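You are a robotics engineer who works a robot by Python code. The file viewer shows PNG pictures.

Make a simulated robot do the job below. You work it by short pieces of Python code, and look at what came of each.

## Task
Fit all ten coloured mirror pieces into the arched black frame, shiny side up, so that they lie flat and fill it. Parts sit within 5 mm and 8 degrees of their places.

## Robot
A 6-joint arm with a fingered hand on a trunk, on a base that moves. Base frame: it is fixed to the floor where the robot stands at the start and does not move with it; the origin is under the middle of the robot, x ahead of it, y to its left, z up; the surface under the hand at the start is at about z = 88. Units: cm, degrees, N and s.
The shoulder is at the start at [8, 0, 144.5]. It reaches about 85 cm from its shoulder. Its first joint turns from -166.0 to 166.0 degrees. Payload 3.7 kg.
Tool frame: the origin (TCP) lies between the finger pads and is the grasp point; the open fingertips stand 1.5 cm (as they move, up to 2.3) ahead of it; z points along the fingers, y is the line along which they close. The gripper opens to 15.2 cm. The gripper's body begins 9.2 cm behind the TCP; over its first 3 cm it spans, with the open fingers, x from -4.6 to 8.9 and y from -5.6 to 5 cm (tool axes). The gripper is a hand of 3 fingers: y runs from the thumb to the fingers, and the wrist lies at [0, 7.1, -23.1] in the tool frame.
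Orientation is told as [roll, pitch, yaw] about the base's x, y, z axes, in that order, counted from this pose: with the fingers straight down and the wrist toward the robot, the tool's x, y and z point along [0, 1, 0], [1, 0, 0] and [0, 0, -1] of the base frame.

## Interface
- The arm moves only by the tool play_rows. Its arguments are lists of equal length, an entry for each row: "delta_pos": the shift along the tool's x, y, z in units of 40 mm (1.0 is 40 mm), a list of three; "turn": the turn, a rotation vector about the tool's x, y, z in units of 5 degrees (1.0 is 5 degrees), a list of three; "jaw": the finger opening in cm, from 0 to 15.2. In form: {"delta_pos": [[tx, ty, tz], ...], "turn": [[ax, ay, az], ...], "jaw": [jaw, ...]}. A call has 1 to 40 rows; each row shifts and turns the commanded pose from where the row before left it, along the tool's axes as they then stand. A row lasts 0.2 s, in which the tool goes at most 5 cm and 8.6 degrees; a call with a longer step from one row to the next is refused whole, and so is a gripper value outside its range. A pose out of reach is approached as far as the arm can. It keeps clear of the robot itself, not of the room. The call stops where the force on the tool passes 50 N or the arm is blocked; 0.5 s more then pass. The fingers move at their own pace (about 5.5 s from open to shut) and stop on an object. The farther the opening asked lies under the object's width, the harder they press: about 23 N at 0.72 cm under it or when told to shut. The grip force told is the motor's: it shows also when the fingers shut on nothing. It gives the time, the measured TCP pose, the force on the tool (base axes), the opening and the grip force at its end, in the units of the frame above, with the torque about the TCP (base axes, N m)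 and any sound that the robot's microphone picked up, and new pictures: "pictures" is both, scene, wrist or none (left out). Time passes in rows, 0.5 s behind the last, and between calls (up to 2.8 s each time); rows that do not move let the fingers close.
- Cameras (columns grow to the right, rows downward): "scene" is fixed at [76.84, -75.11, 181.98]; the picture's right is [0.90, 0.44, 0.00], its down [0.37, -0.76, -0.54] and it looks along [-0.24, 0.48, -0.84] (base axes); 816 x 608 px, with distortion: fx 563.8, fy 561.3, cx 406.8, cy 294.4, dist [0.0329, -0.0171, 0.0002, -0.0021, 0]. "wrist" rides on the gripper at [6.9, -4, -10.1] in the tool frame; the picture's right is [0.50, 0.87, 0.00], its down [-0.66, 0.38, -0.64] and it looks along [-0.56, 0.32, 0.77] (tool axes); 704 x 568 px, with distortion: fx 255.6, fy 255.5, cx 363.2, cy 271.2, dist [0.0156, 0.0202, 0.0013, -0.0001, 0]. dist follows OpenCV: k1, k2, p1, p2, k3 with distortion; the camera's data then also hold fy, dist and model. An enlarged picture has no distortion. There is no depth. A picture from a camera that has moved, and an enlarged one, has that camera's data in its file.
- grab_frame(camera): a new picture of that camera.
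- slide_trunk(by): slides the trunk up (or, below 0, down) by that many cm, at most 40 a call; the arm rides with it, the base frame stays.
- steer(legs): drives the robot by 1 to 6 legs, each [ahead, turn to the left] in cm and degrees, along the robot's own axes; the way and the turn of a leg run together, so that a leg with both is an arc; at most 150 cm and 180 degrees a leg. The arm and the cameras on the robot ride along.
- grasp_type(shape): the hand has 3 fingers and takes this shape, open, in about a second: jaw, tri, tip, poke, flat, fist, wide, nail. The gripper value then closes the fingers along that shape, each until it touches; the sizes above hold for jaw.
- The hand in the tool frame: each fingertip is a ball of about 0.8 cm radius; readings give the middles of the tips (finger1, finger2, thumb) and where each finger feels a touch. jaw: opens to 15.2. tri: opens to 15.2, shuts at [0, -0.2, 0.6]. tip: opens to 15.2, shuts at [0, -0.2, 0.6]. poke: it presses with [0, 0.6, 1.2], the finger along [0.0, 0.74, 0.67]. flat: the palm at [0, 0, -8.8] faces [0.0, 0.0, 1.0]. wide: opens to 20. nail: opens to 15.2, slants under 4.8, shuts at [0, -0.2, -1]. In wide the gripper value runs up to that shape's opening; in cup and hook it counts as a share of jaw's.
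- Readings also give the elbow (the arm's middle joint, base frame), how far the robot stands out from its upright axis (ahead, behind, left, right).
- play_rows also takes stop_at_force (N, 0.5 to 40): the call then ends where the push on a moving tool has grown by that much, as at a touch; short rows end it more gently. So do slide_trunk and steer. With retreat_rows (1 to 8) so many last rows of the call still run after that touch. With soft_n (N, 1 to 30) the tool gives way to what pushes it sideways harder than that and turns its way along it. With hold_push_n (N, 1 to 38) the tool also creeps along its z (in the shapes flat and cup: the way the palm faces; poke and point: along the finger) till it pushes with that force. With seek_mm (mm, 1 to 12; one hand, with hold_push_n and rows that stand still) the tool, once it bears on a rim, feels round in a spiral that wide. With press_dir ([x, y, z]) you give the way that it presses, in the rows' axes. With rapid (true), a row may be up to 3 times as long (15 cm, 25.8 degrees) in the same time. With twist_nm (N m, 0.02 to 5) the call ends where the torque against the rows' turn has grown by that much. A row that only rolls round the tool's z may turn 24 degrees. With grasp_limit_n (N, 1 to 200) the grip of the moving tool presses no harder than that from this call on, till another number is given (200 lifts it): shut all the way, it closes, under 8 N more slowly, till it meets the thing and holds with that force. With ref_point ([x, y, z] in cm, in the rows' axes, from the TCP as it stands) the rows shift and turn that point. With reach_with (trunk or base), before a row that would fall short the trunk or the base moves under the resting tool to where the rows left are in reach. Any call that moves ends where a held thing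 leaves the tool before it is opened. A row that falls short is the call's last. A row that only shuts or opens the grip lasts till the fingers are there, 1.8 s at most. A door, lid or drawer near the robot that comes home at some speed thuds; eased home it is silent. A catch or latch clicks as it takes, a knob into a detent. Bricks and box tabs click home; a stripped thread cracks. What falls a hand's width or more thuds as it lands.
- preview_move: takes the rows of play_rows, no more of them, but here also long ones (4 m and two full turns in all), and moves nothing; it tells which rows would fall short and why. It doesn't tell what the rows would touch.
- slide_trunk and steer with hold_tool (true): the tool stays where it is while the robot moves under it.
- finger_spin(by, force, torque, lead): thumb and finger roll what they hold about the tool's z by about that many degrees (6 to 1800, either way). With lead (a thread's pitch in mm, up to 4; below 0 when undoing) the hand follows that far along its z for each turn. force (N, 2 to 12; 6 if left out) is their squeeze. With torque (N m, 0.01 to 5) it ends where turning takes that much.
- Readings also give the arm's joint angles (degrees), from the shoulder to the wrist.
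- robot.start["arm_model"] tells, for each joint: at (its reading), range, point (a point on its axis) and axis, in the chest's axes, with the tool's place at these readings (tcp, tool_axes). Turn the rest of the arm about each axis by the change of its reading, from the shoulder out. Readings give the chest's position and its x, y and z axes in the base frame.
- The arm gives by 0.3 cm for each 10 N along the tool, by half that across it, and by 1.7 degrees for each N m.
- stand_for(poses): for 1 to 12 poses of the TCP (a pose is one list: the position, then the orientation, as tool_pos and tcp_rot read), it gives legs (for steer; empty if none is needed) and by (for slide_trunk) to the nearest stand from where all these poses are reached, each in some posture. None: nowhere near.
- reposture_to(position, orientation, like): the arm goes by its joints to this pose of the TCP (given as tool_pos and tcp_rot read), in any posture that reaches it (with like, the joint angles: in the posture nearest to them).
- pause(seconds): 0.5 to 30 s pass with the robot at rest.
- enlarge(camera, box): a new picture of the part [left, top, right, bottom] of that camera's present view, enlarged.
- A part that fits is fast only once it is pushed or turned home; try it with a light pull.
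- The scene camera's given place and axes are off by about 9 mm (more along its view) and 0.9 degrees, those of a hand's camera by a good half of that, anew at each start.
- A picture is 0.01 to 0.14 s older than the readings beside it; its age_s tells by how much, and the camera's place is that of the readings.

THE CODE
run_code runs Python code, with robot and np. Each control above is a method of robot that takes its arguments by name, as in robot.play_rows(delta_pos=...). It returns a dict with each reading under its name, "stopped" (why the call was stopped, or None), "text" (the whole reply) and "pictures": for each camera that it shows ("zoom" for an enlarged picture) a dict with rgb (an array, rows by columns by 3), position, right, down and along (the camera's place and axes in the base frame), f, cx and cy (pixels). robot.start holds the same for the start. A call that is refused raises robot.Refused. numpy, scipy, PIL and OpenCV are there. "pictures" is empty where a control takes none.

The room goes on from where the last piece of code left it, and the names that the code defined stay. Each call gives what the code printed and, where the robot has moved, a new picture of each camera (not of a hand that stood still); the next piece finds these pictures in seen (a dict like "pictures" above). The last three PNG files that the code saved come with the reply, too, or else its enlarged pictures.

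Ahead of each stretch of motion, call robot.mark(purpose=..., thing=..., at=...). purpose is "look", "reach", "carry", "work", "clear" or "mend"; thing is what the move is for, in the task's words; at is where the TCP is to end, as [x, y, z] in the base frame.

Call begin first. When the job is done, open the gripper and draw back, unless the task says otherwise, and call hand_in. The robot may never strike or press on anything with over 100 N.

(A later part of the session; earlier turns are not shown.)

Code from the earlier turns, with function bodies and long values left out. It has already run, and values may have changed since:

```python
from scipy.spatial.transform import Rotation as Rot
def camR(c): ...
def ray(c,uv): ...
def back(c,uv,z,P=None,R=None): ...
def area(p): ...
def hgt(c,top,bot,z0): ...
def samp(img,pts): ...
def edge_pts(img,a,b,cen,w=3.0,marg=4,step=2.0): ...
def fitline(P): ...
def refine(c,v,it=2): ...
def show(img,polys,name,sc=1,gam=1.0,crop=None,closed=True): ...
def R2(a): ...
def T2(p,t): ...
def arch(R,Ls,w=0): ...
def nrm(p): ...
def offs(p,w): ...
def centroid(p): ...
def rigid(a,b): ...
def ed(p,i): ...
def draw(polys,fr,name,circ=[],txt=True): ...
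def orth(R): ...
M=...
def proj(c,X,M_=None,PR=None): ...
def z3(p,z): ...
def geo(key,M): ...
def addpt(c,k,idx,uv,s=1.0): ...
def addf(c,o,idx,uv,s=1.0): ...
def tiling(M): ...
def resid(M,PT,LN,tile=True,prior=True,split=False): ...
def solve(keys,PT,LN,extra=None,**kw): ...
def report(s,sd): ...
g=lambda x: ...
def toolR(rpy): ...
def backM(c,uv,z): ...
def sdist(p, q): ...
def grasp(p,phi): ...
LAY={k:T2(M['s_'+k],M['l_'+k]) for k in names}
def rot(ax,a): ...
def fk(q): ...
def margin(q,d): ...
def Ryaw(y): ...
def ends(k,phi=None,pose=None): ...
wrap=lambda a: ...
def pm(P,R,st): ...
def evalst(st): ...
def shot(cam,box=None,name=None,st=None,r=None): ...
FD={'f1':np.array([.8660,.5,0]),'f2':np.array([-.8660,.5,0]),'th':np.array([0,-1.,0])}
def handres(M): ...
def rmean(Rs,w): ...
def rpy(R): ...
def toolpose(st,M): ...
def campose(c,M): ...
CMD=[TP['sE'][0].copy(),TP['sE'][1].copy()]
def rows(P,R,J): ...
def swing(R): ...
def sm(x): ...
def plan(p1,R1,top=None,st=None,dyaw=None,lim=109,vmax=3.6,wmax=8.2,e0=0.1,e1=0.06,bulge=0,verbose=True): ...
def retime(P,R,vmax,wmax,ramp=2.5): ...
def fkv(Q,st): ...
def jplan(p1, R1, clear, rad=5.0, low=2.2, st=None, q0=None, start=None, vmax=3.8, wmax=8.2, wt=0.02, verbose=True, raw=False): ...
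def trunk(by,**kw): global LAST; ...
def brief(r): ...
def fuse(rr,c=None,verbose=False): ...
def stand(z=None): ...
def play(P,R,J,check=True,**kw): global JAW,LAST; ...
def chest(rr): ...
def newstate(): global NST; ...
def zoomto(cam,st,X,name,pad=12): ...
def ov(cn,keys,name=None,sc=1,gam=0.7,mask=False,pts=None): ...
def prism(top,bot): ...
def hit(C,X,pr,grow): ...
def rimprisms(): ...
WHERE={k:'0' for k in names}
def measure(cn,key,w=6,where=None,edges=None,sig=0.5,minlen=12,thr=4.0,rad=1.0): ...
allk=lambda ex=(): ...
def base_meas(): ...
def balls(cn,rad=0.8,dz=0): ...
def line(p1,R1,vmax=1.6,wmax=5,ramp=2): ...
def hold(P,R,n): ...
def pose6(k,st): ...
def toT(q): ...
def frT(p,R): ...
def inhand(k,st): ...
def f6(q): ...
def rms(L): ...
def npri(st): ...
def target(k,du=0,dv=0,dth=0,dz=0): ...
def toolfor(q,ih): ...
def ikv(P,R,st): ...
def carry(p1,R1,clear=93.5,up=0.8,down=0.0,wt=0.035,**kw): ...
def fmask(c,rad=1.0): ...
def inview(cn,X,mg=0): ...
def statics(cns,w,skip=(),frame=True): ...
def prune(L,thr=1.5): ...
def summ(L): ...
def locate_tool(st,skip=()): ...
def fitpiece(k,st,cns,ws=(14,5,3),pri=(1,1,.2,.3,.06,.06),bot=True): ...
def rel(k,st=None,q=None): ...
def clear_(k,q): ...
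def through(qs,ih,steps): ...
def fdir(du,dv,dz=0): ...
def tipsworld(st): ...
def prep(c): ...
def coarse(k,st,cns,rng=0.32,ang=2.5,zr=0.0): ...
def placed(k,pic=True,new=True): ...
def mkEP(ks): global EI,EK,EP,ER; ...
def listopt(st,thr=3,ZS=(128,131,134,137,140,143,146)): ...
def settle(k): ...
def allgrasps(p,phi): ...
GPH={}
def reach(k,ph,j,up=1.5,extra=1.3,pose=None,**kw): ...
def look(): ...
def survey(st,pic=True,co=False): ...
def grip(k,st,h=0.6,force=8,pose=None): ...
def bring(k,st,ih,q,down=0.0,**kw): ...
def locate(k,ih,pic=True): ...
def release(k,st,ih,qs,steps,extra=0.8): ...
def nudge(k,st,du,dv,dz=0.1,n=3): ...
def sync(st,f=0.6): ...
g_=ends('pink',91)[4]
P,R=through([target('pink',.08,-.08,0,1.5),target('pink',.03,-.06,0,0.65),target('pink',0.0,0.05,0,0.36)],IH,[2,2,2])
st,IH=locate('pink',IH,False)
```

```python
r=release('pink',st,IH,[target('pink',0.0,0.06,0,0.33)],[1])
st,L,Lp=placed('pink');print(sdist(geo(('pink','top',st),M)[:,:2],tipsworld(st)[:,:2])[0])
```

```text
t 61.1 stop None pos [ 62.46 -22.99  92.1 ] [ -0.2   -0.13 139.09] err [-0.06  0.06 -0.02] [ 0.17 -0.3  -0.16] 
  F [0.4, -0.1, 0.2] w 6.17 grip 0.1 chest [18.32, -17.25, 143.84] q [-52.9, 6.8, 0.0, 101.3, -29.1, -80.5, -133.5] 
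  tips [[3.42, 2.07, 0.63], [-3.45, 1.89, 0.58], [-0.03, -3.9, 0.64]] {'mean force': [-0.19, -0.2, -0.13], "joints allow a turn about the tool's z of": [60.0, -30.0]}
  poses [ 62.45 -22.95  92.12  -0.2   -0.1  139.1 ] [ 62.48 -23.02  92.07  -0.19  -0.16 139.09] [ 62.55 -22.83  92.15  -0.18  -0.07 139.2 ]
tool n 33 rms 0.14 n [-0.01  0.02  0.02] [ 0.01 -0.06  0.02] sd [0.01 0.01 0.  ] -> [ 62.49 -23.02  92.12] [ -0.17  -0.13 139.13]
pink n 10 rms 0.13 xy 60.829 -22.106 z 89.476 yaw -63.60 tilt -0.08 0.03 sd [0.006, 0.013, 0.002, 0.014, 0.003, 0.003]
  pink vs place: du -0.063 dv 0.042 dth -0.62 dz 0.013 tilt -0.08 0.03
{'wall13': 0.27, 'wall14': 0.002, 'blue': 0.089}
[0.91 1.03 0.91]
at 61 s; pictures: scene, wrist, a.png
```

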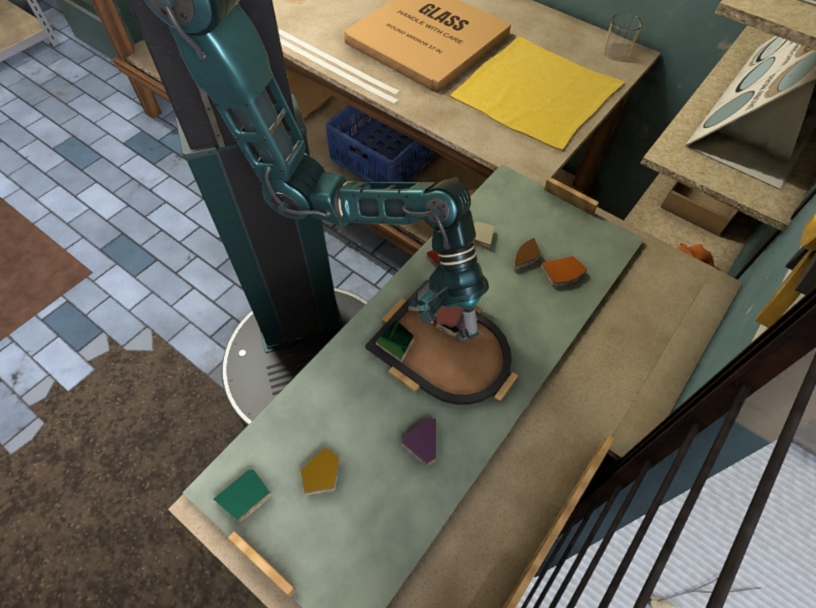

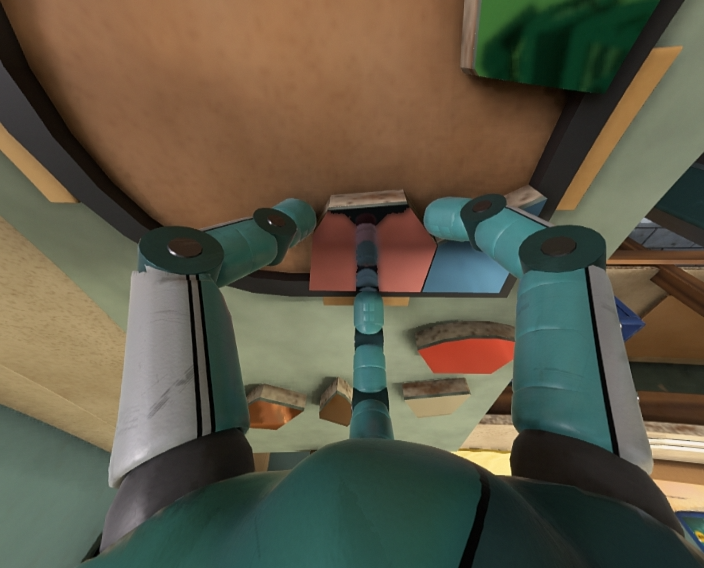

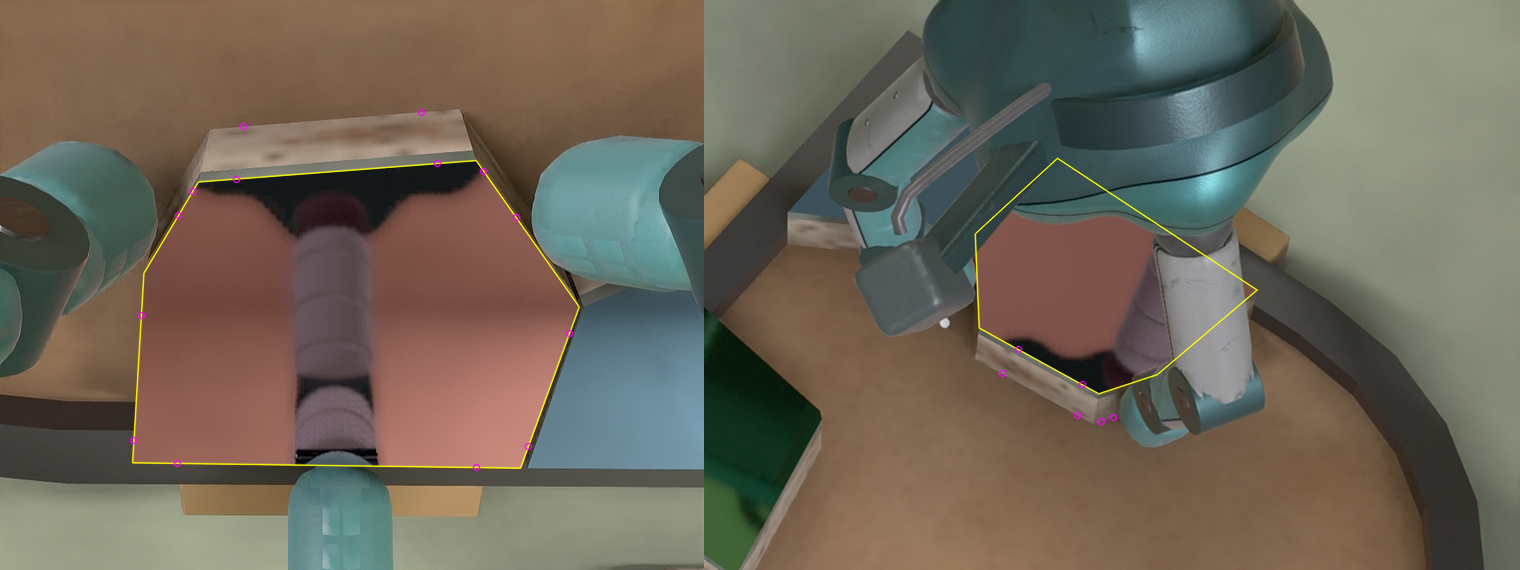

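```python
settle('pink')
def room(k,ph,extra=1.3):
    a,ya,b,yb,g=ends(k,ph);o=[]
    for c_,y_,ex in ((a,ya,extra/2),(b,yb,0.35)):
        T=np.array([c_+(Ryaw(y_)[0]@f_)[:2]*(g['r']+ex) for f_ in FD.values()])
        o.append({j:sdist(geo((j,'top',s),M)[:,:2],T)[0].round(2).tolist() for j,s in WHERE.items() if j!=k and sdist(geo((j,'top',s),M)[:,:2],T)[0].min()<2.2})
    print(k,ph,'pick',o[0],'place',o[1]);return min([min(v) for v in o[0].values()]+[9])
m_=room('orange',97);room('brown',15);room('red',84);room('red',22);room('beige',25);room('teal',60);room('yellow',-7);room('purple',62)
if m_>1.3:
    sync(st);reach('orange',97,0);st,L=look();survey(st)
```

```text
orange 97 pick {} place {'pink': [8.25, 2.01, 3.46]}
brown 15 pick {'orange': [4.67, 1.65, 6.77]} place {}
red 84 pick {} place {}
red 22 pick {} place {}
beige 25 pick {} place {'pink': [5.83, 0.9, 1.73]}
teal 60 pick {} place {'green': [4.85, -0.88, 5.92]}
yellow -7 pick {} place {'blue': [4.72, -0.87, 5.18], 'green': [-0.48, 5.66, 2.99]}
purple 62 pick {} place {}
len 25 of 25 tilt 0 low 93.0 ztop 95.4 xmax 77 d [43.13 57.82] 
 q min [ -70.    7.    0.   49.  -29.  -85. -138.] max [ -53.   40.    0.  104.  -26.  -58. -135.] end [ -70.   40.    0.   49.  -26.  -58. -136.]
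rows 9 tilt 0.0
t 63.4 stop None pos [77.38 -3.36 93.3 ] [ -0.09  -0.3  168.5 ] err [ 0.1  -0.02 -0.16] [0.15 0.28 0.05] 
  F [0.0, 0.1, -0.3] w 7.07 grip 0.0 chest [18.33, -17.26, 143.84] q [-69.3, 41.0, 0.0, 47.9, -26.0, -57.8, -136.4] 
  tips [[3.76, 2.25, 0.64], [-3.83, 2.24, 0.61], [0.04, -4.39, 0.57]] {"joints allow a turn about the tool's z of": [30.0, -20.0]}
  poses [ 77.39  -3.31  93.34  -0.1   -0.2  168.5 ] [ 77.37  -3.42  93.25  -0.09  -0.41 168.5 ] [ 77.54  -3.17  93.37  -0.06  -0.29 168.52]
tool n 21 rms 0.19 n [ 0.07  0.03 -0.  ] [-0.03 -0.11  0.04] sd [0.01 0.01 0.01] -> [77.37 -3.44 93.35] [ -0.15  -0.34 168.5 ]
frame n 32 rms 0.16 moved [0.0, 0.003] -0.01
blue n 8 rms 0.21 xy 55.195 -19.927 z 89.463 yaw -86.94 tilt 0.00 0.00 sd [0.007, 0.007, 0.003]
pink n 15 rms 0.22 xy 60.823 -22.102 z 89.463 yaw -63.64 tilt 0.00 0.00 sd [0.004, 0.005, 0.002]
green n 6 rms 0.27 xy 54.515 -33.009 z 89.463 yaw 70.20 tilt 0.00 0.00 sd [0.006, 0.008, 0.003]
  blue vs place: du -0.067 dv 0.064 dth -0.06 dz 0.000 tilt 0.00 0.00
       {'wall0': -0.012, 'wall14': -0.008, 'pink': 0.081}
  pink vs place: du -0.070 dv 0.043 dth -0.65 dz 0.000 tilt 0.00 0.00
       {'wall13': 0.273, 'wall14': 0.0, 'blue': 0.081}
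  green vs place: du -0.056 dv -0.041 dth 0.14 dz 0.000 tilt 0.00 0.00
       {'wall0': -0.008, 'wall1': 0.012}
at 63 s; pictures: scene, wrist, f.png
```

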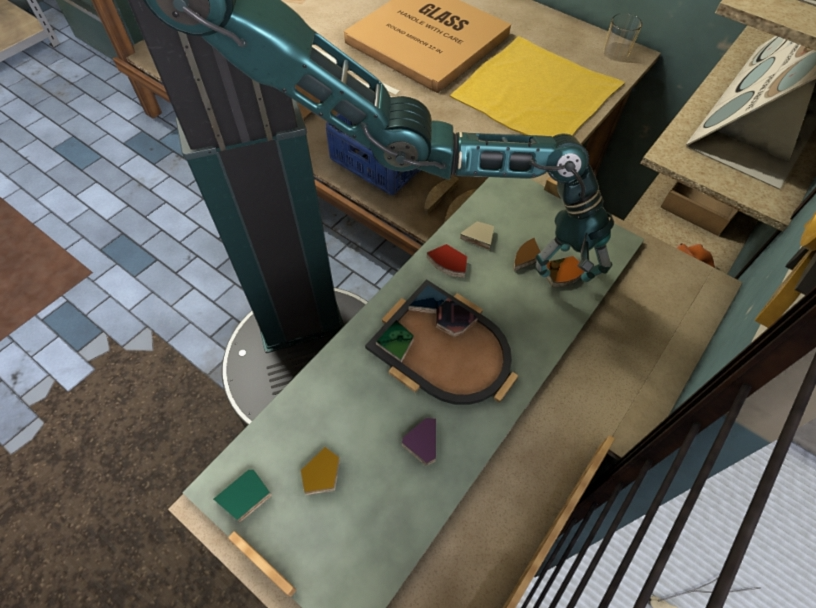

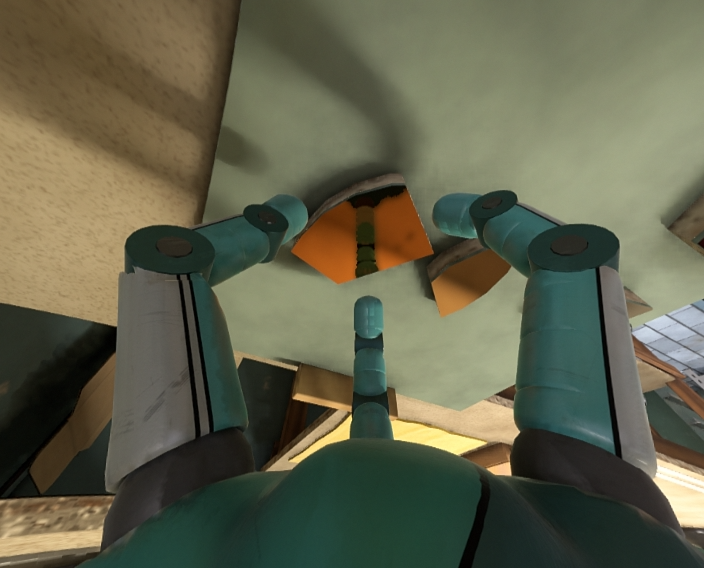

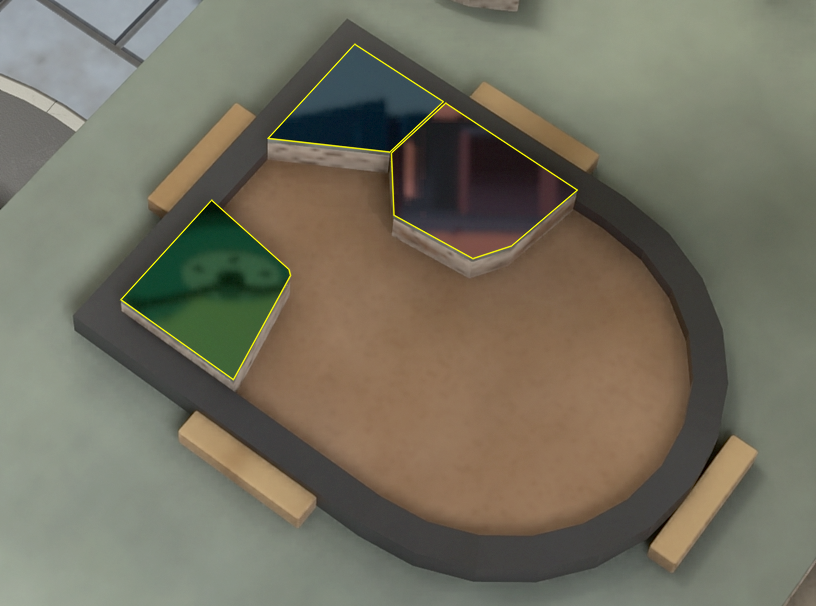

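```python
st,IH=grip('orange',st,0.72)
```

```text
t 65.8 stop None pos [77.29 -3.29 91.36] [  0.3    0.07 168.42] err [ 0.01  0.05 -0.02] [-0.31 -0.01 -0.02] 
  F [-0.5, -0.1, -0.5] w 5.59 grip 8.1 chest [18.35, -17.24, 143.84] q [-69.7, 41.8, 0.0, 42.1, -28.4, -53.4, -133.0] 
  tips [[3.1, 1.85, 0.65], [-3.07, 1.81, 0.55], [-0.03, -3.56, 0.62]] {'mean force': [0.03, -0.07, -0.05], 'touch': [[2.51, 1.51, 0.59], [-2.62, 1.38, 0.56], [-0.15, -2.98, 0.47]], "joints allow a turn about the tool's z of": [20.0, -20.0]}
  poses [ 77.31  -3.28  91.31   0.4    0.1  168.4 ] [ 77.26  -3.3   91.4    0.21   0.05 168.45] [ 77.34  -3.02  91.52   0.29  -0.02 168.51]
tool n 8 rms 0.11 n [ 0.01 -0.    0.04] [-0.07 -0.05  0.05] sd [0.02 0.03 0.04] -> [77.22 -3.3  91.44] [  0.29   0.06 168.47]
orange n 15 rms 0.22 xy 76.236 -3.034 z 89.001 yaw -0.06 tilt -0.24 0.33 sd [0.007, 0.012, 0.002, 0.014, 0.003, 0.002]
 was xy 76.277 -3.016 z 88.959 yaw 0.00 tilt 0.00 0.00
in hand [-0.08  1.02  2.43] tool z 0.7771395306840561
at 66 s; pictures: scene, wrist, a.png
```

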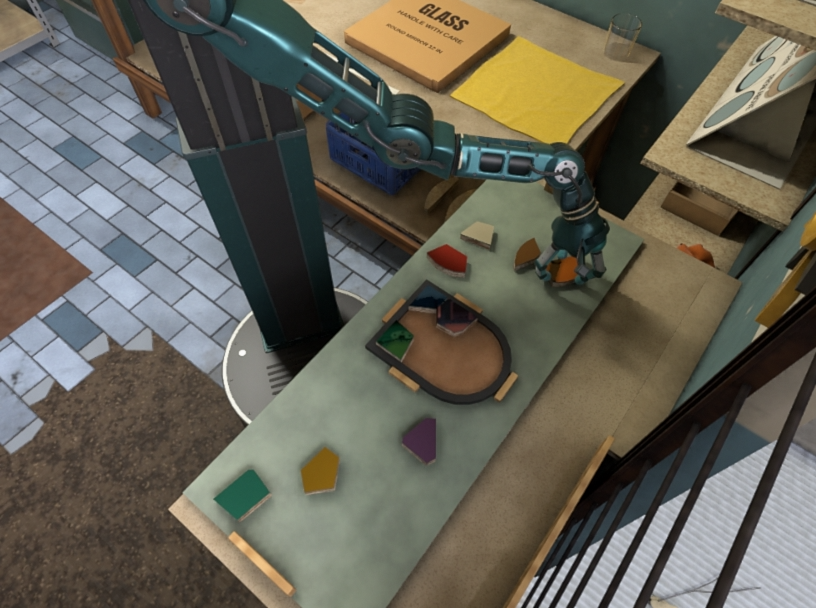

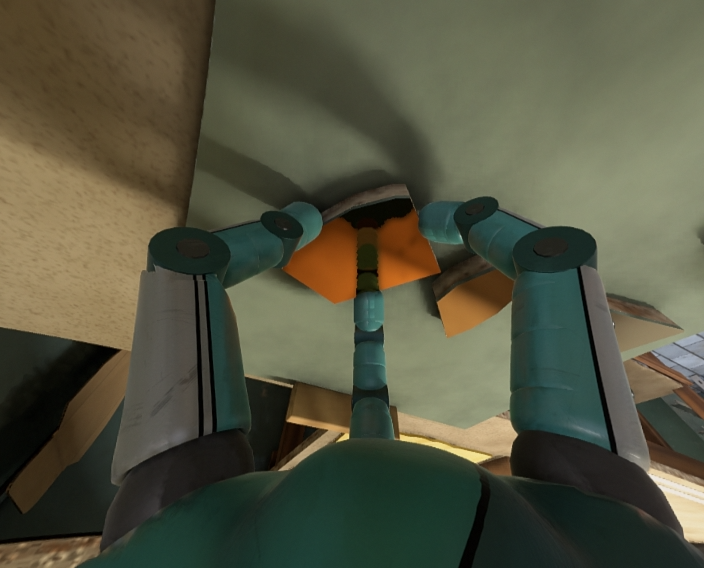

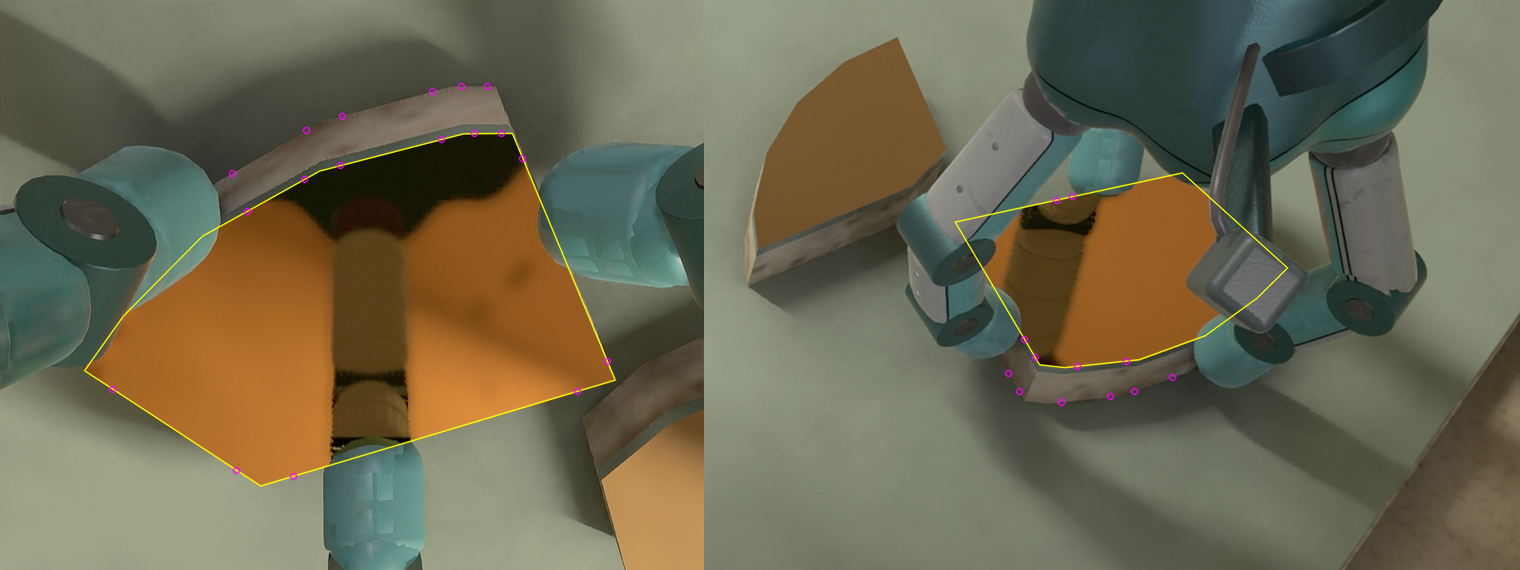

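```python
r=bring('orange',st,IH,target('orange',0.03,-0.2,0,2.3),down=0.0)
st,IH=locate('orange',IH)
```

```text
len 31 of 23 tilt 33 low 92.9 ztop 98.1 xmax 82 d [58.41 53.12] 
 q min [ -70.   29.    0.   45.  -27. -110. -135.] max [-34.  45.   0.  72.  41. -56.  92.] end [ -34.   29.    0.   72.   41. -103.   92.]
rows 35 tilt 33.0
t 73.3 stop None pos [ 69.63 -25.05  94.12] [  0.41   0.56 -94.71] err [ 0.05  0.04 -0.08] [ 0.19 -0.44  0.06] 
  F [-0.4, -0.6, -0.6] w 5.59 grip 8.5 chest [18.34, -17.25, 143.84] q [-33.5, 28.8, 0.0, 72.1, 41.4, -102.4, 91.7] 
  tips [[3.1, 1.85, 0.65], [-2.95, 1.78, 0.55], [-0.03, -3.56, 0.62]] {'touch': [[2.56, 1.48, 0.56], [-2.66, 1.28, 0.63], [-0.14, -2.98, 0.53]], "joints allow a turn about the tool's z of": [80.0, -20.0]}
  poses [ 69.6  -25.07  94.12   0.4    0.6  -94.7 ] [ 69.66 -25.02  94.12   0.42   0.53 -94.71] [ 69.61 -25.01  94.2    0.49   0.55 -94.66]
tool n 33 rms 0.31 n [-0.03  0.06  0.02] [-0.01 -0.01  0.01] sd [0.01 0.01 0.01] -> [ 69.62 -25.05  94.14] [  0.37   0.52 -94.68]
orange n 13 rms 0.25 xy 69.460 -26.049 z 91.675 yaw 96.64 tilt 0.33 -0.33 sd [0.008, 0.007, 0.002, 0.009, 0.002, 0.002]
  orange vs place: du 0.055 dv -0.152 dth -0.05 dz 2.211 tilt 0.33 -0.33
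   {'wall10': 0.11, 'wall11': 0.146, 'wall12': 0.178, 'wall13': 0.199, 'wall14': 0.209, 'pink': 0.217}
  slip [-0.02  0.01  0.03] [ 0.04 -0.19 -0.14]
at 73 s; pictures: scene, wrist, a.png
```

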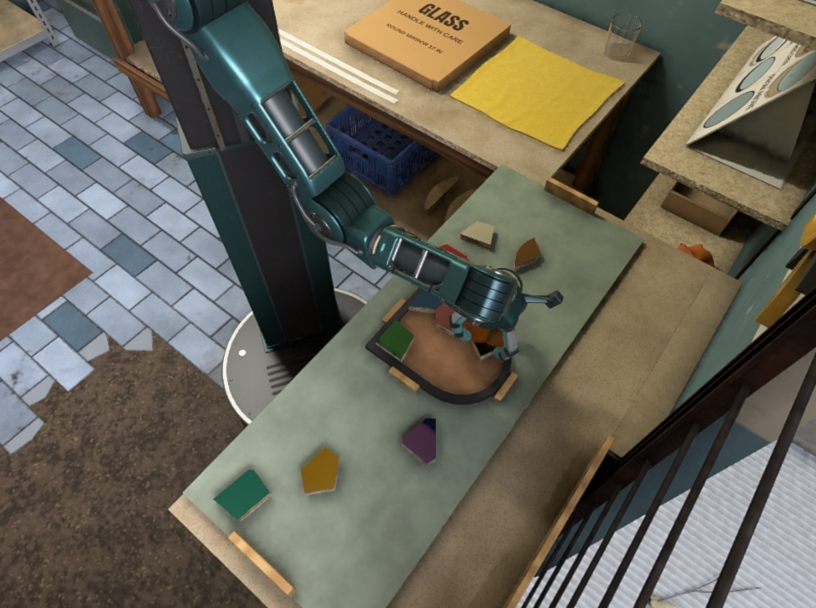

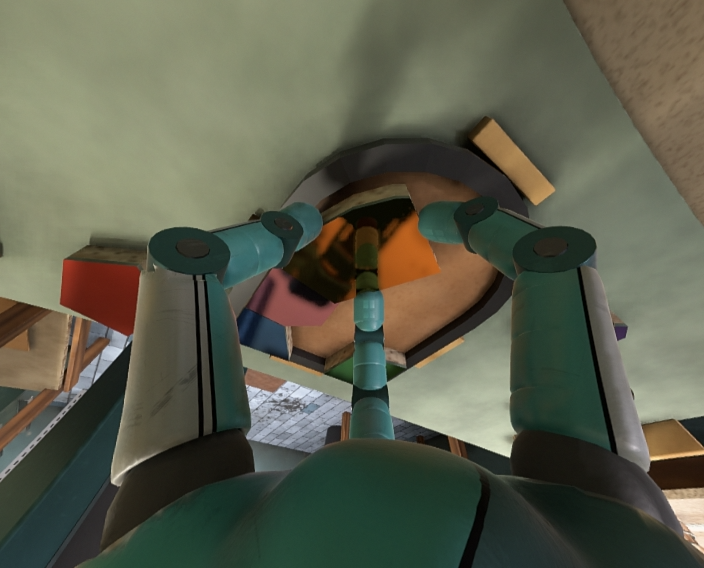

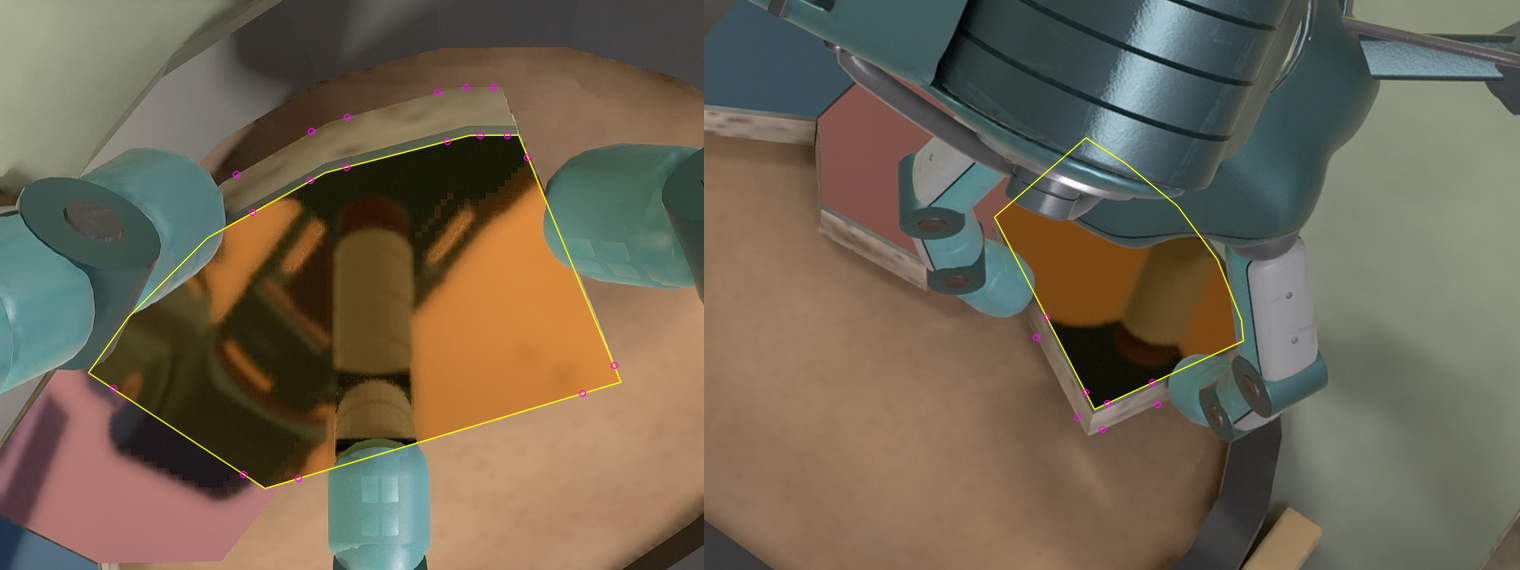

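```python
sync(st)
P,R=through([target('orange',.0,-.12,0,1.5),target('orange',-.0,-.1,0,0.6),target('orange',0.035,0.06,0,0.25)],IH,[2,2,2])
r=play(P,R,0,stop_at_force=3.0)
st,IH=locate('orange',IH)
```

```text
t 75.0 stop None pos [ 69.62 -24.76  92.14] [ -0.03   0.19 -94.6 ] err [-0.03  0.06 -0.04] [0.03 0.1  0.03] 
  F [-0.3, -0.2, -0.8] w 5.6 grip 8.3 chest [18.33, -17.26, 143.84] q [-34.0, 29.0, 0.0, 67.6, 40.5, -99.2, 89.3] 
  tips [[3.1, 1.85, 0.65], [-3.1, 1.76, 0.61], [-0.03, -3.56, 0.62]] {'touch': [[2.66, 1.53, 0.63], [-2.74, 1.28, 0.57], [-0.07, -2.97, 0.65]], "joints allow a turn about the tool's z of": [80.0, -40.0]}
  poses [ 69.55 -24.74  92.11  -0.1    0.2  -94.6 ] [ 69.69 -24.79  92.17   0.03   0.17 -94.6 ] [ 69.72 -24.7   92.12  -0.03   0.28 -94.58]
tool n 30 rms 0.33 n [ 0.04  0.02 -0.01] [-0.01 -0.05  0.05] sd [0.   0.01 0.01] -> [ 69.63 -24.81  92.18] [ -0.06   0.24 -94.6 ]
orange n 10 rms 0.20 xy 69.461 -25.822 z 89.734 yaw 96.77 tilt -0.00 0.04 sd [0.009, 0.008, 0.002, 0.01, 0.003, 0.002]
  orange vs place: du 0.010 dv 0.070 dth 0.07 dz 0.270 tilt -0.00 0.04
   {'wall9': 0.379, 'wall10': 0.008, 'wall11': -0.004, 'wall12': -0.01, 'wall13': -0.01, 'wall14': -0.005, 'pink': 0.129}
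  slip [ 0.01  0.   -0.02] [-0.07  0.1   0.04]
at 75 s; pictures: scene, wrist, a.png
```

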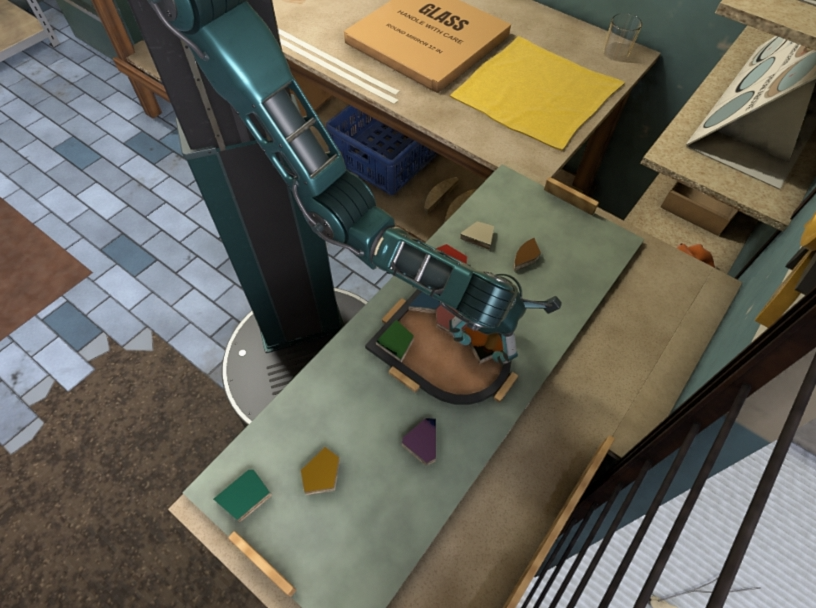

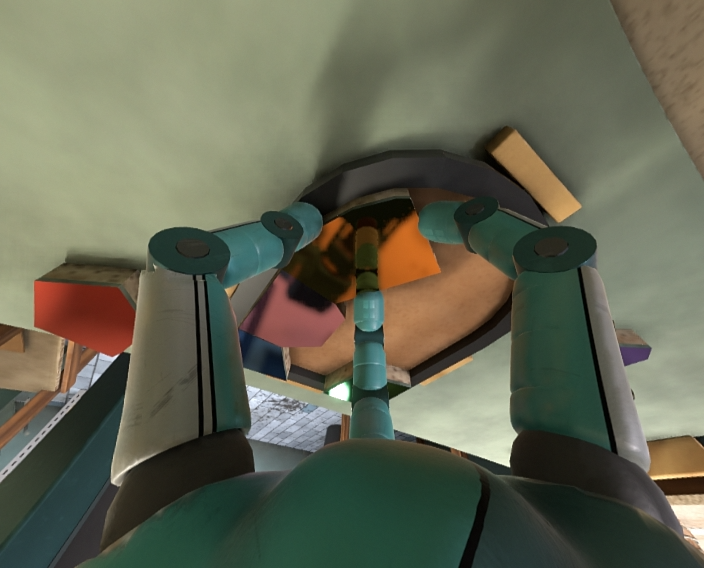

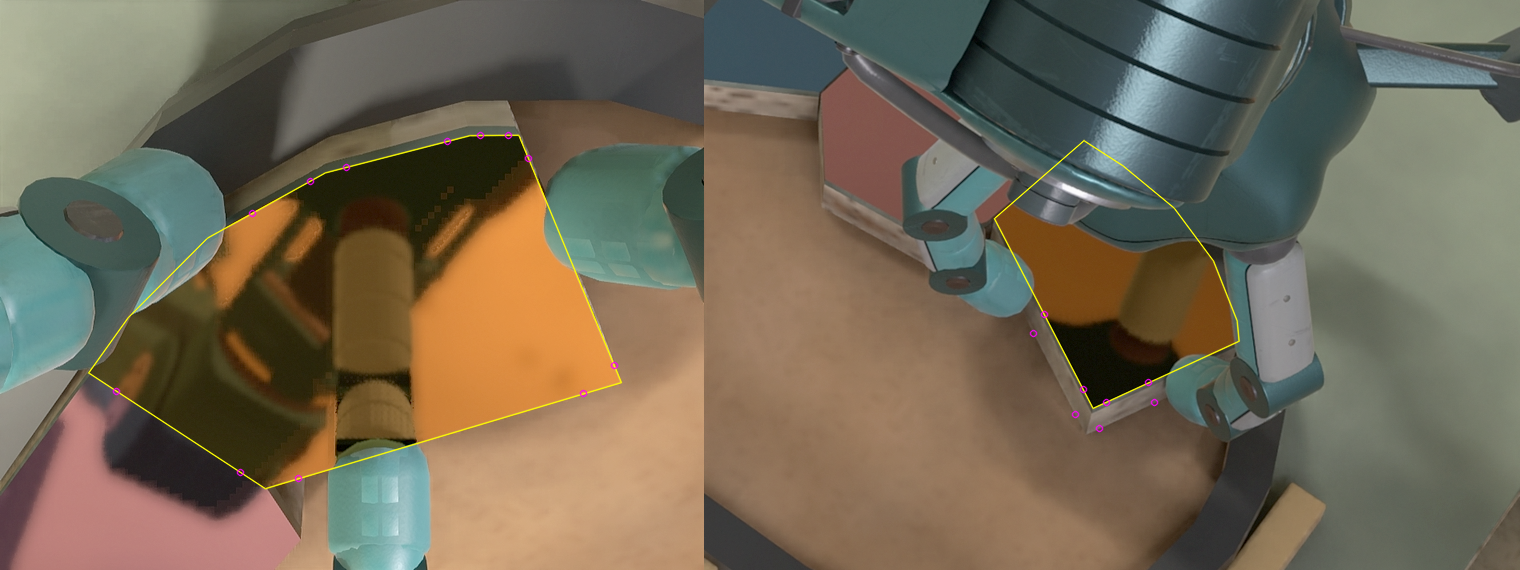

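```python
r=release('orange',st,IH,[],[])
st,L,Lp=placed('orange')
def tilted(k,du,dv,dth,dz,deg,lowdir):
    q=target(k,du,dv,dth,dz);a=np.radians(lowdir)+M['fr'][2];q[4:]=np.radians(deg)*np.array([-np.sin(a),np.cos(a)]);return q
def ih_nom(k,ph,j,h):
    a,ya,b,yb,g=ends(k,ph);R=Ryaw(ya+120*j)[0];q,Q=toT(pose6(k,'0'));return R.T@(q-np.r_[a,M['zt'][0]+1.7+h]),R.T@Q,g['r']
def heights(k,q,ih,r):
    p,R=toolfor(q,ih);zf=M['zt'][0]+M['hf'][0];N=np.array([p+R@(f_*(r+0.2)+[0,0,1.83]) for f_ in FD.values()]);pp,Q=toT(q);Vb=z3(M['s_'+k],0)@Q.T+pp
    under=[]
    for n_ in N:
        u=0.8 if sdist(geo(('F','in'),M)[:,:2],n_[:2])[0][0]>-0.8 else 0
        for j,s in WHERE.items():
            if j!=k and s[0]=='f' and sdist(geo((j,'top',s),M)[:,:2],n_[:2])[0][0]<1.0: u=1.7
        under.append(u)
    qq,d=ikv(p[None],R[None],stand());print('  nails',N[:,2]-zf,'under',under,'bottom',Vb[:,2]-zf,'q',qq[0].round(),'d %.1f'%d[0],clear_(k,q))
for ph in (12,16,20):
    i0,i1,r_=ih_nom('brown',ph,2,0.93)
    for t_,dz in ((0,0.97),(4,0.77),(7,0.6)): heights('brown',tilted('brown',-0.05,-0.05,0,dz,t_,ph-60),(i0,i1),r_)
```

```text
t 75.9 stop None pos [ 69.57 -24.73  92.14] [ -0.05   0.24 -94.6 ] err [-0.06  0.08 -0.05] [0.03 0.04 0.01] 
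  F [0.2, -0.4, 0.0] w 6.3 grip 0.1 chest [18.32, -17.25, 143.85] q [-34.0, 28.9, 0.0, 67.7, 40.6, -99.3, 89.4] 
  tips [[3.37, 1.97, 0.56], [-3.35, 1.93, 0.61], [0.02, -3.92, 0.57]] {'mean force': [0.25, -0.2, -0.56], "joints allow a turn about the tool's z of": [80.0, -40.0]}
  poses [ 69.54 -24.73  92.13   0.     0.2  -94.6 ] [ 69.6  -24.73  92.14  -0.1    0.27 -94.6 ] [ 69.71 -24.7   92.14  -0.02   0.3  -94.6 ]
tool n 17 rms 0.12 n [-0.   -0.01 -0.02] [ 0.02 -0.07  0.05] sd [0.   0.01 0.01] -> [ 69.61 -24.79  92.19] [ -0.03   0.25 -94.62]
orange n 11 rms 0.26 xy 69.436 -25.803 z 89.470 yaw 96.85 tilt 0.04 0.00 sd [0.009, 0.007, 0.002, 0.01, 0.003, 0.003]
  orange vs place: du -0.019 dv 0.084 dth 0.16 dz 0.006 tilt 0.04 0.00
{'wall10': 0.021, 'wall11': 0.001, 'wall12': -0.012, 'wall13': -0.019, 'wall14': -0.016, 'pink': 0.094}
  nails [1.77 1.77 1.77] under [0, 0.8, 0] bottom [0.97 0.97 0.97 0.97 0.97 0.97 0.97 0.97] q [ -44.   42.    0.   46.  -36. -106.  -66.] d 58.4 {'wall5': 0.13, 'wall6': 0.086, 'wall7': 0.102, 'wall8': 0.115, 'wall9': 0.122, 'wall10': 0.129, 'wall11': 0.327, 'orange': 0.118}
  nails [1.81 1.49 1.49] under [0, 0.8, 0] bottom [0.62 0.71 0.82 0.96 1.05 0.92 0.84 0.56] q [ -42.   45.    0.   39.  -33. -104.  -67.] d 59.2 {'wall5': 0.137, 'wall6': 0.092, 'wall7': 0.104, 'wall8': 0.116, 'wall9': 0.12, 'wall10': 0.128, 'wall11': 0.328, 'orange': 0.123}
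  nails [1.81 1.26 1.26] under [0, 0.8, 0] bottom [0.33 0.49 0.7  0.93 1.08 0.86 0.71 0.24] q [ -41.   48.    0.   32.  -31. -101.  -67.] d 59.9 {'wall5': 0.152, 'wall6': 0.101, 'wall7': 0.107, 'wall8': 0.113, 'wall9': 0.116, 'wall10': 0.127, 'wall11': 0.332, 'orange': 0.133}
  nails [1.77 1.77 1.77] under [0, 0.8, 0] bottom [0.97 0.97 0.97 0.97 0.97 0.97 0.97 0.97] q [ -44.   41.    0.   48.  -37. -105.  -70.] d 58.0 {'wall5': 0.13, 'wall6': 0.086, 'wall7': 0.102, 'wall8': 0.115, 'wall9': 0.122, 'wall10': 0.129, 'wall11': 0.327, 'orange': 0.118}
  nails [1.81 1.49 1.49] under [0, 0.8, 0] bottom [0.63 0.71 0.82 0.95 1.04 0.93 0.85 0.58] q [ -42.   44.    0.   42.  -34. -103.  -71.] d 58.9 {'wall5': 0.137, 'wall6': 0.091, 'wall7': 0.104, 'wall8': 0.116, 'wall9': 0.12, 'wall10': 0.128, 'wall11': 0.328, 'orange': 0.124}
  nails [1.82 1.26 1.26] under [0, 0.8, 0] bottom [0.35 0.5  0.69 0.91 1.07 0.88 0.75 0.27] q [ -41.   47.    0.   35.  -32. -101.  -71.] d 59.7 {'wall5': 0.15, 'wall6': 0.101, 'wall7': 0.107, 'wall8': 0.113, 'wall9': 0.115, 'wall10': 0.126, 'wall11': 0.33, 'orange': 0.135}
  nails [1.77 1.77 1.77] under [0, 0.8, 0] bottom [0.97 0.97 0.97 0.97 0.97 0.97 0.97 0.97] q [ -44.   39.    0.   51.  -38. -103.  -74.] d 57.6 {'wall5': 0.13, 'wall6': 0.086, 'wall7': 0.102, 'wall8': 0.115, 'wall9': 0.122, 'wall10': 0.129, 'wall11': 0.327, 'orange': 0.118}
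  nails [1.81 1.49 1.49] under [0, 0.8, 0] bottom [0.64 0.71 0.81 0.94 1.03 0.94 0.87 0.6 ] q [ -43.   43.    0.   44.  -35. -102.  -75.] d 58.6 {'wall5': 0.136, 'wall6': 0.091, 'wall7': 0.104, 'wall8': 0.116, 'wall9': 0.119, 'wall10': 0.127, 'wall11': 0.327, 'orange': 0.124}
  nails [1.82 1.26 1.26] under [0, 0.8, 0] bottom [0.37 0.5  0.68 0.9  1.05 0.9  0.78 0.3 ] q [ -41.   46.    0.   37.  -33. -100.  -75.] d 59.4 {'wall5': 0.148, 'wall6': 0.1, 'wall7': 0.107, 'wall8': 0.113, 'wall9': 0.114, 'wall10': 0.124, 'wall11': 0.328, 'orange': 0.137}
at 76 s; pictures: scene, wrist, a.png
```

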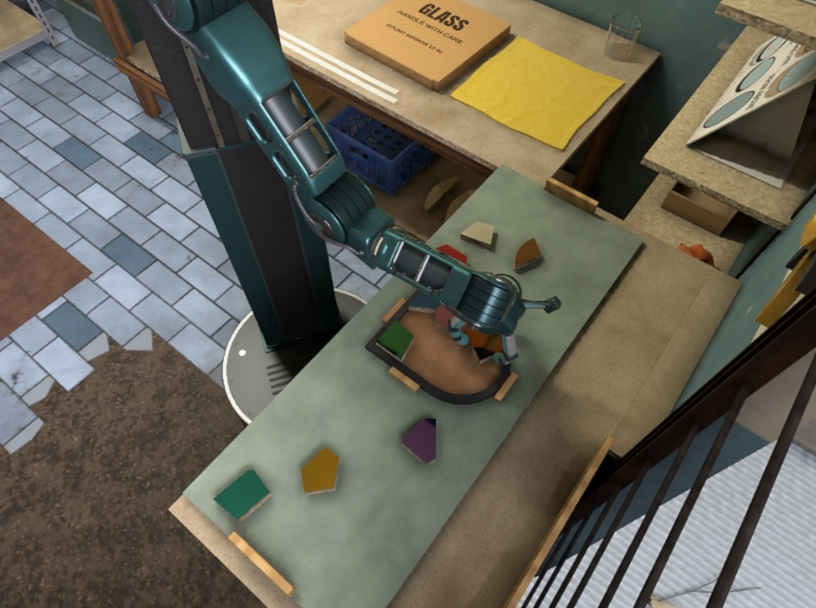

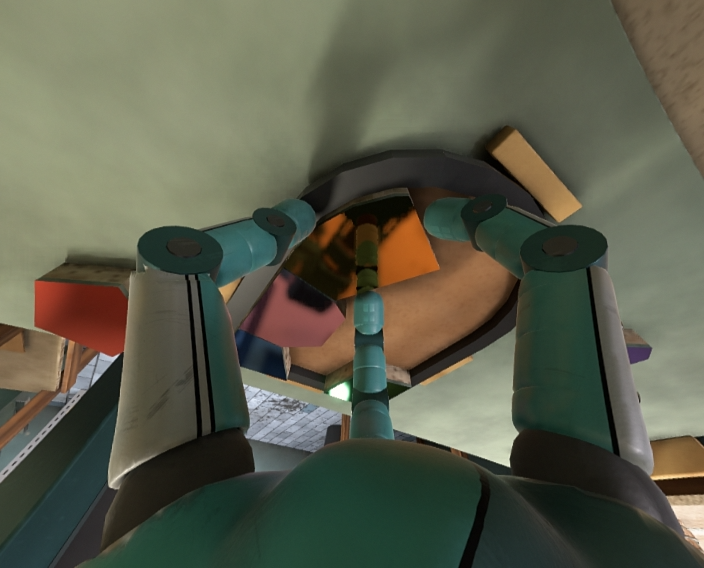

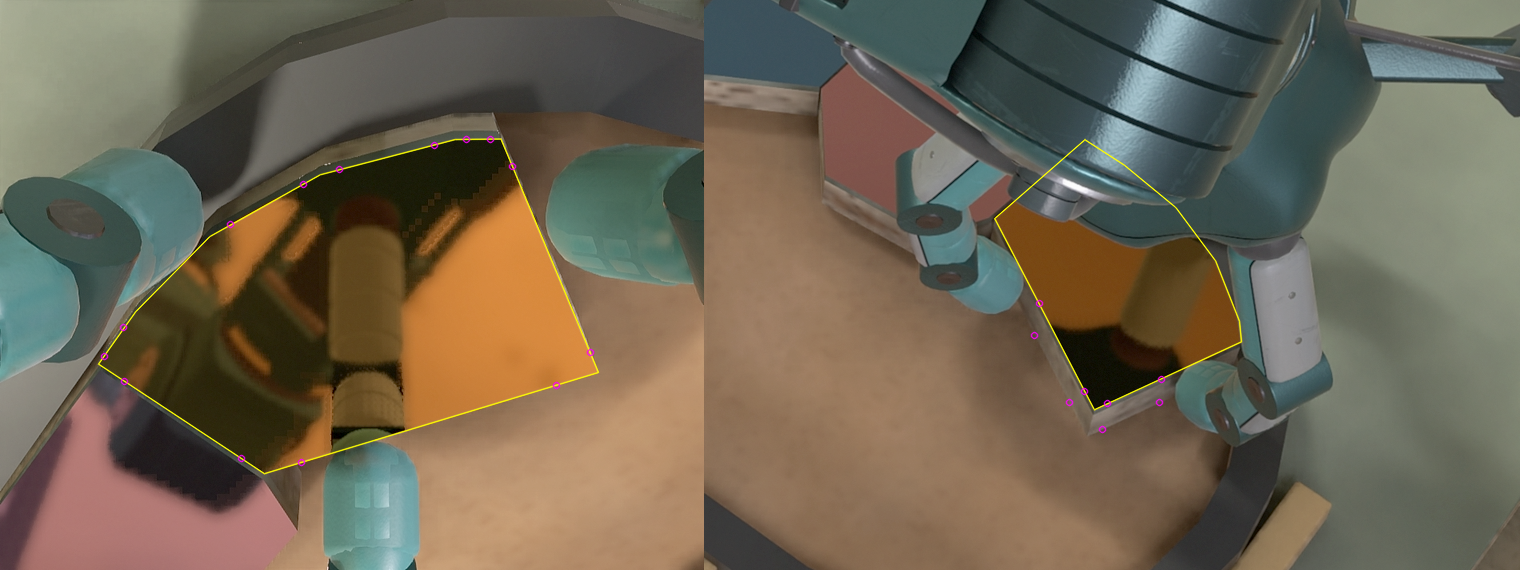

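```python
settle('orange');sync(st);reach('brown',14,2);st,L=look();survey(st)
if np.abs(M['n_'+st][3:]).max()<0.25 and sum(len(l[2]) for l in L)>=12: st,IH=grip('brown',st,0.93)
```

```text
len 24 of 23 tilt nan low 93.0 ztop 95.4 xmax 70 d [53.36 52.91] 
 q min [ -65.   26.    0.   71.   27. -102.   92.] max [-34.  29.   0.  80.  41. -71. 136.] end [-65.  28.   0.  73.  27. -71. 136.]
rows 9 tilt 0.0
t 78.2 stop None pos [70.1  -1.56 93.53] [   0.3    -0.11 -117.93] err [0.11 0.09 0.07] [-0.24 -0.22  0.28] 
  F [0.1, 0.2, 1.0] w 5.3 grip 0.1 chest [18.33, -17.26, 143.84] q [-64.8, 27.8, 0.0, 72.7, 27.0, -70.8, 135.4] 
  tips [[2.94, 1.7, 0.59], [-3.05, 1.72, 0.61], [-0.06, -3.47, 0.52]] {"joints allow a turn about the tool's z of": [30.0, -80.0]}
  poses [  70.12   -1.52   93.54    0.3    -0.1  -117.9 ] [  70.08   -1.6    93.52    0.31   -0.13 -117.96] [  70.31   -1.54   93.55    0.26   -0.02 -118.  ]
tool n 42 rms 0.25 n [ 0.02  0.06 -0.05] [-0.1  -0.09 -0.01] sd [0.01 0.01 0.01] -> [70.04 -1.65 93.52] [   0.23   -0.11 -117.99]
frame n 22 rms 0.15 moved [-0.0, 0.0] -0.0
blue n 7 rms 0.42 xy 55.197 -19.928 z 89.463 yaw -86.91 tilt 0.00 0.00 sd [0.008, 0.007, 0.003]
pink n 15 rms 0.23 xy 60.823 -22.100 z 89.463 yaw -63.66 tilt 0.00 0.00 sd [0.004, 0.005, 0.002]
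orange n 15 rms 0.59 xy 69.431 -25.814 z 89.463 yaw 96.81 tilt 0.00 0.00 sd [0.005, 0.005, 0.002]
green n 6 rms 0.23 xy 54.516 -33.008 z 89.463 yaw 70.21 tilt 0.00 0.00 sd [0.006, 0.008, 0.003]
  blue vs place: du -0.066 dv 0.063 dth -0.03 dz 0.000 tilt 0.00 0.00
       {'wall0': -0.009, 'wall14': -0.007, 'pink': 0.078}
  pink vs place: du -0.071 dv 0.046 dth -0.67 dz 0.000 tilt 0.00 0.00
       {'wall13': 0.272, 'wall14': -0.003, 'blue': 0.078, 'orange': 0.095}
  orange vs place: du -0.022 dv 0.072 dth 0.12 dz 0.000 tilt 0.00 0.00
       {'wall10': 0.031, 'wall11': 0.013, 'wall12': -0.0, 'wall13': -0.007, 'wall14': -0.005, 'pink': 0.095}
  green vs place: du -0.055 dv -0.040 dth 0.14 dz 0.000 tilt 0.00 0.00
       {'wall0': -0.008, 'wall1': 0.014}
t 80.7 stop None pos [70.08 -1.64 91.51] [   0.37    0.02 -118.48] err [ 0.09  0.01 -0.08] [-0.16 -0.33 -0.27] 
  F [-0.3, 0.2, -0.2] w 4.04 grip 8.3 chest [18.33, -17.24, 143.84] q [-64.8, 27.5, 0.0, 68.9, 27.6, -66.8, 133.8] 
  tips [[2.25, 1.26, 0.6], [-2.41, 1.36, 0.66], [0.0, -2.82, 0.5]] {'mean force': [-0.02, 0.17, -0.11], 'touch': [[1.7, 1.23, 0.61], [-1.86, 1.1, 0.61], [-0.13, -2.19, 0.56]], "joints allow a turn about the tool's z of": [30.0, -70.0]}
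  poses [  70.1    -1.66   91.47    0.4     0.   -118.5 ] [  70.06   -1.61   91.55    0.33    0.04 -118.46] [  70.16   -1.55   91.5     0.25   -0.03 -118.47]
tool n 15 rms 0.17 n [0.01 0.08 0.02] [-0.08 -0.06  0.01] sd [0.04 0.02 0.02] -> [70.01 -1.68 91.52] [   0.27   -0.02 -118.46]
brown n 17 rms 0.53 xy 68.181 -2.245 z 88.997 yaw -0.07 tilt 0.30 -0.41 sd [0.015, 0.013, 0.004, 0.013, 0.004, 0.004]
 was xy 68.177 -2.286 z 88.959 yaw 0.00 tilt 0.00 0.00
in hand [-1.35  1.36  2.52] tool z 0.8602613682253264
at 81 s; pictures: scene, wrist, f.png, a.png
```

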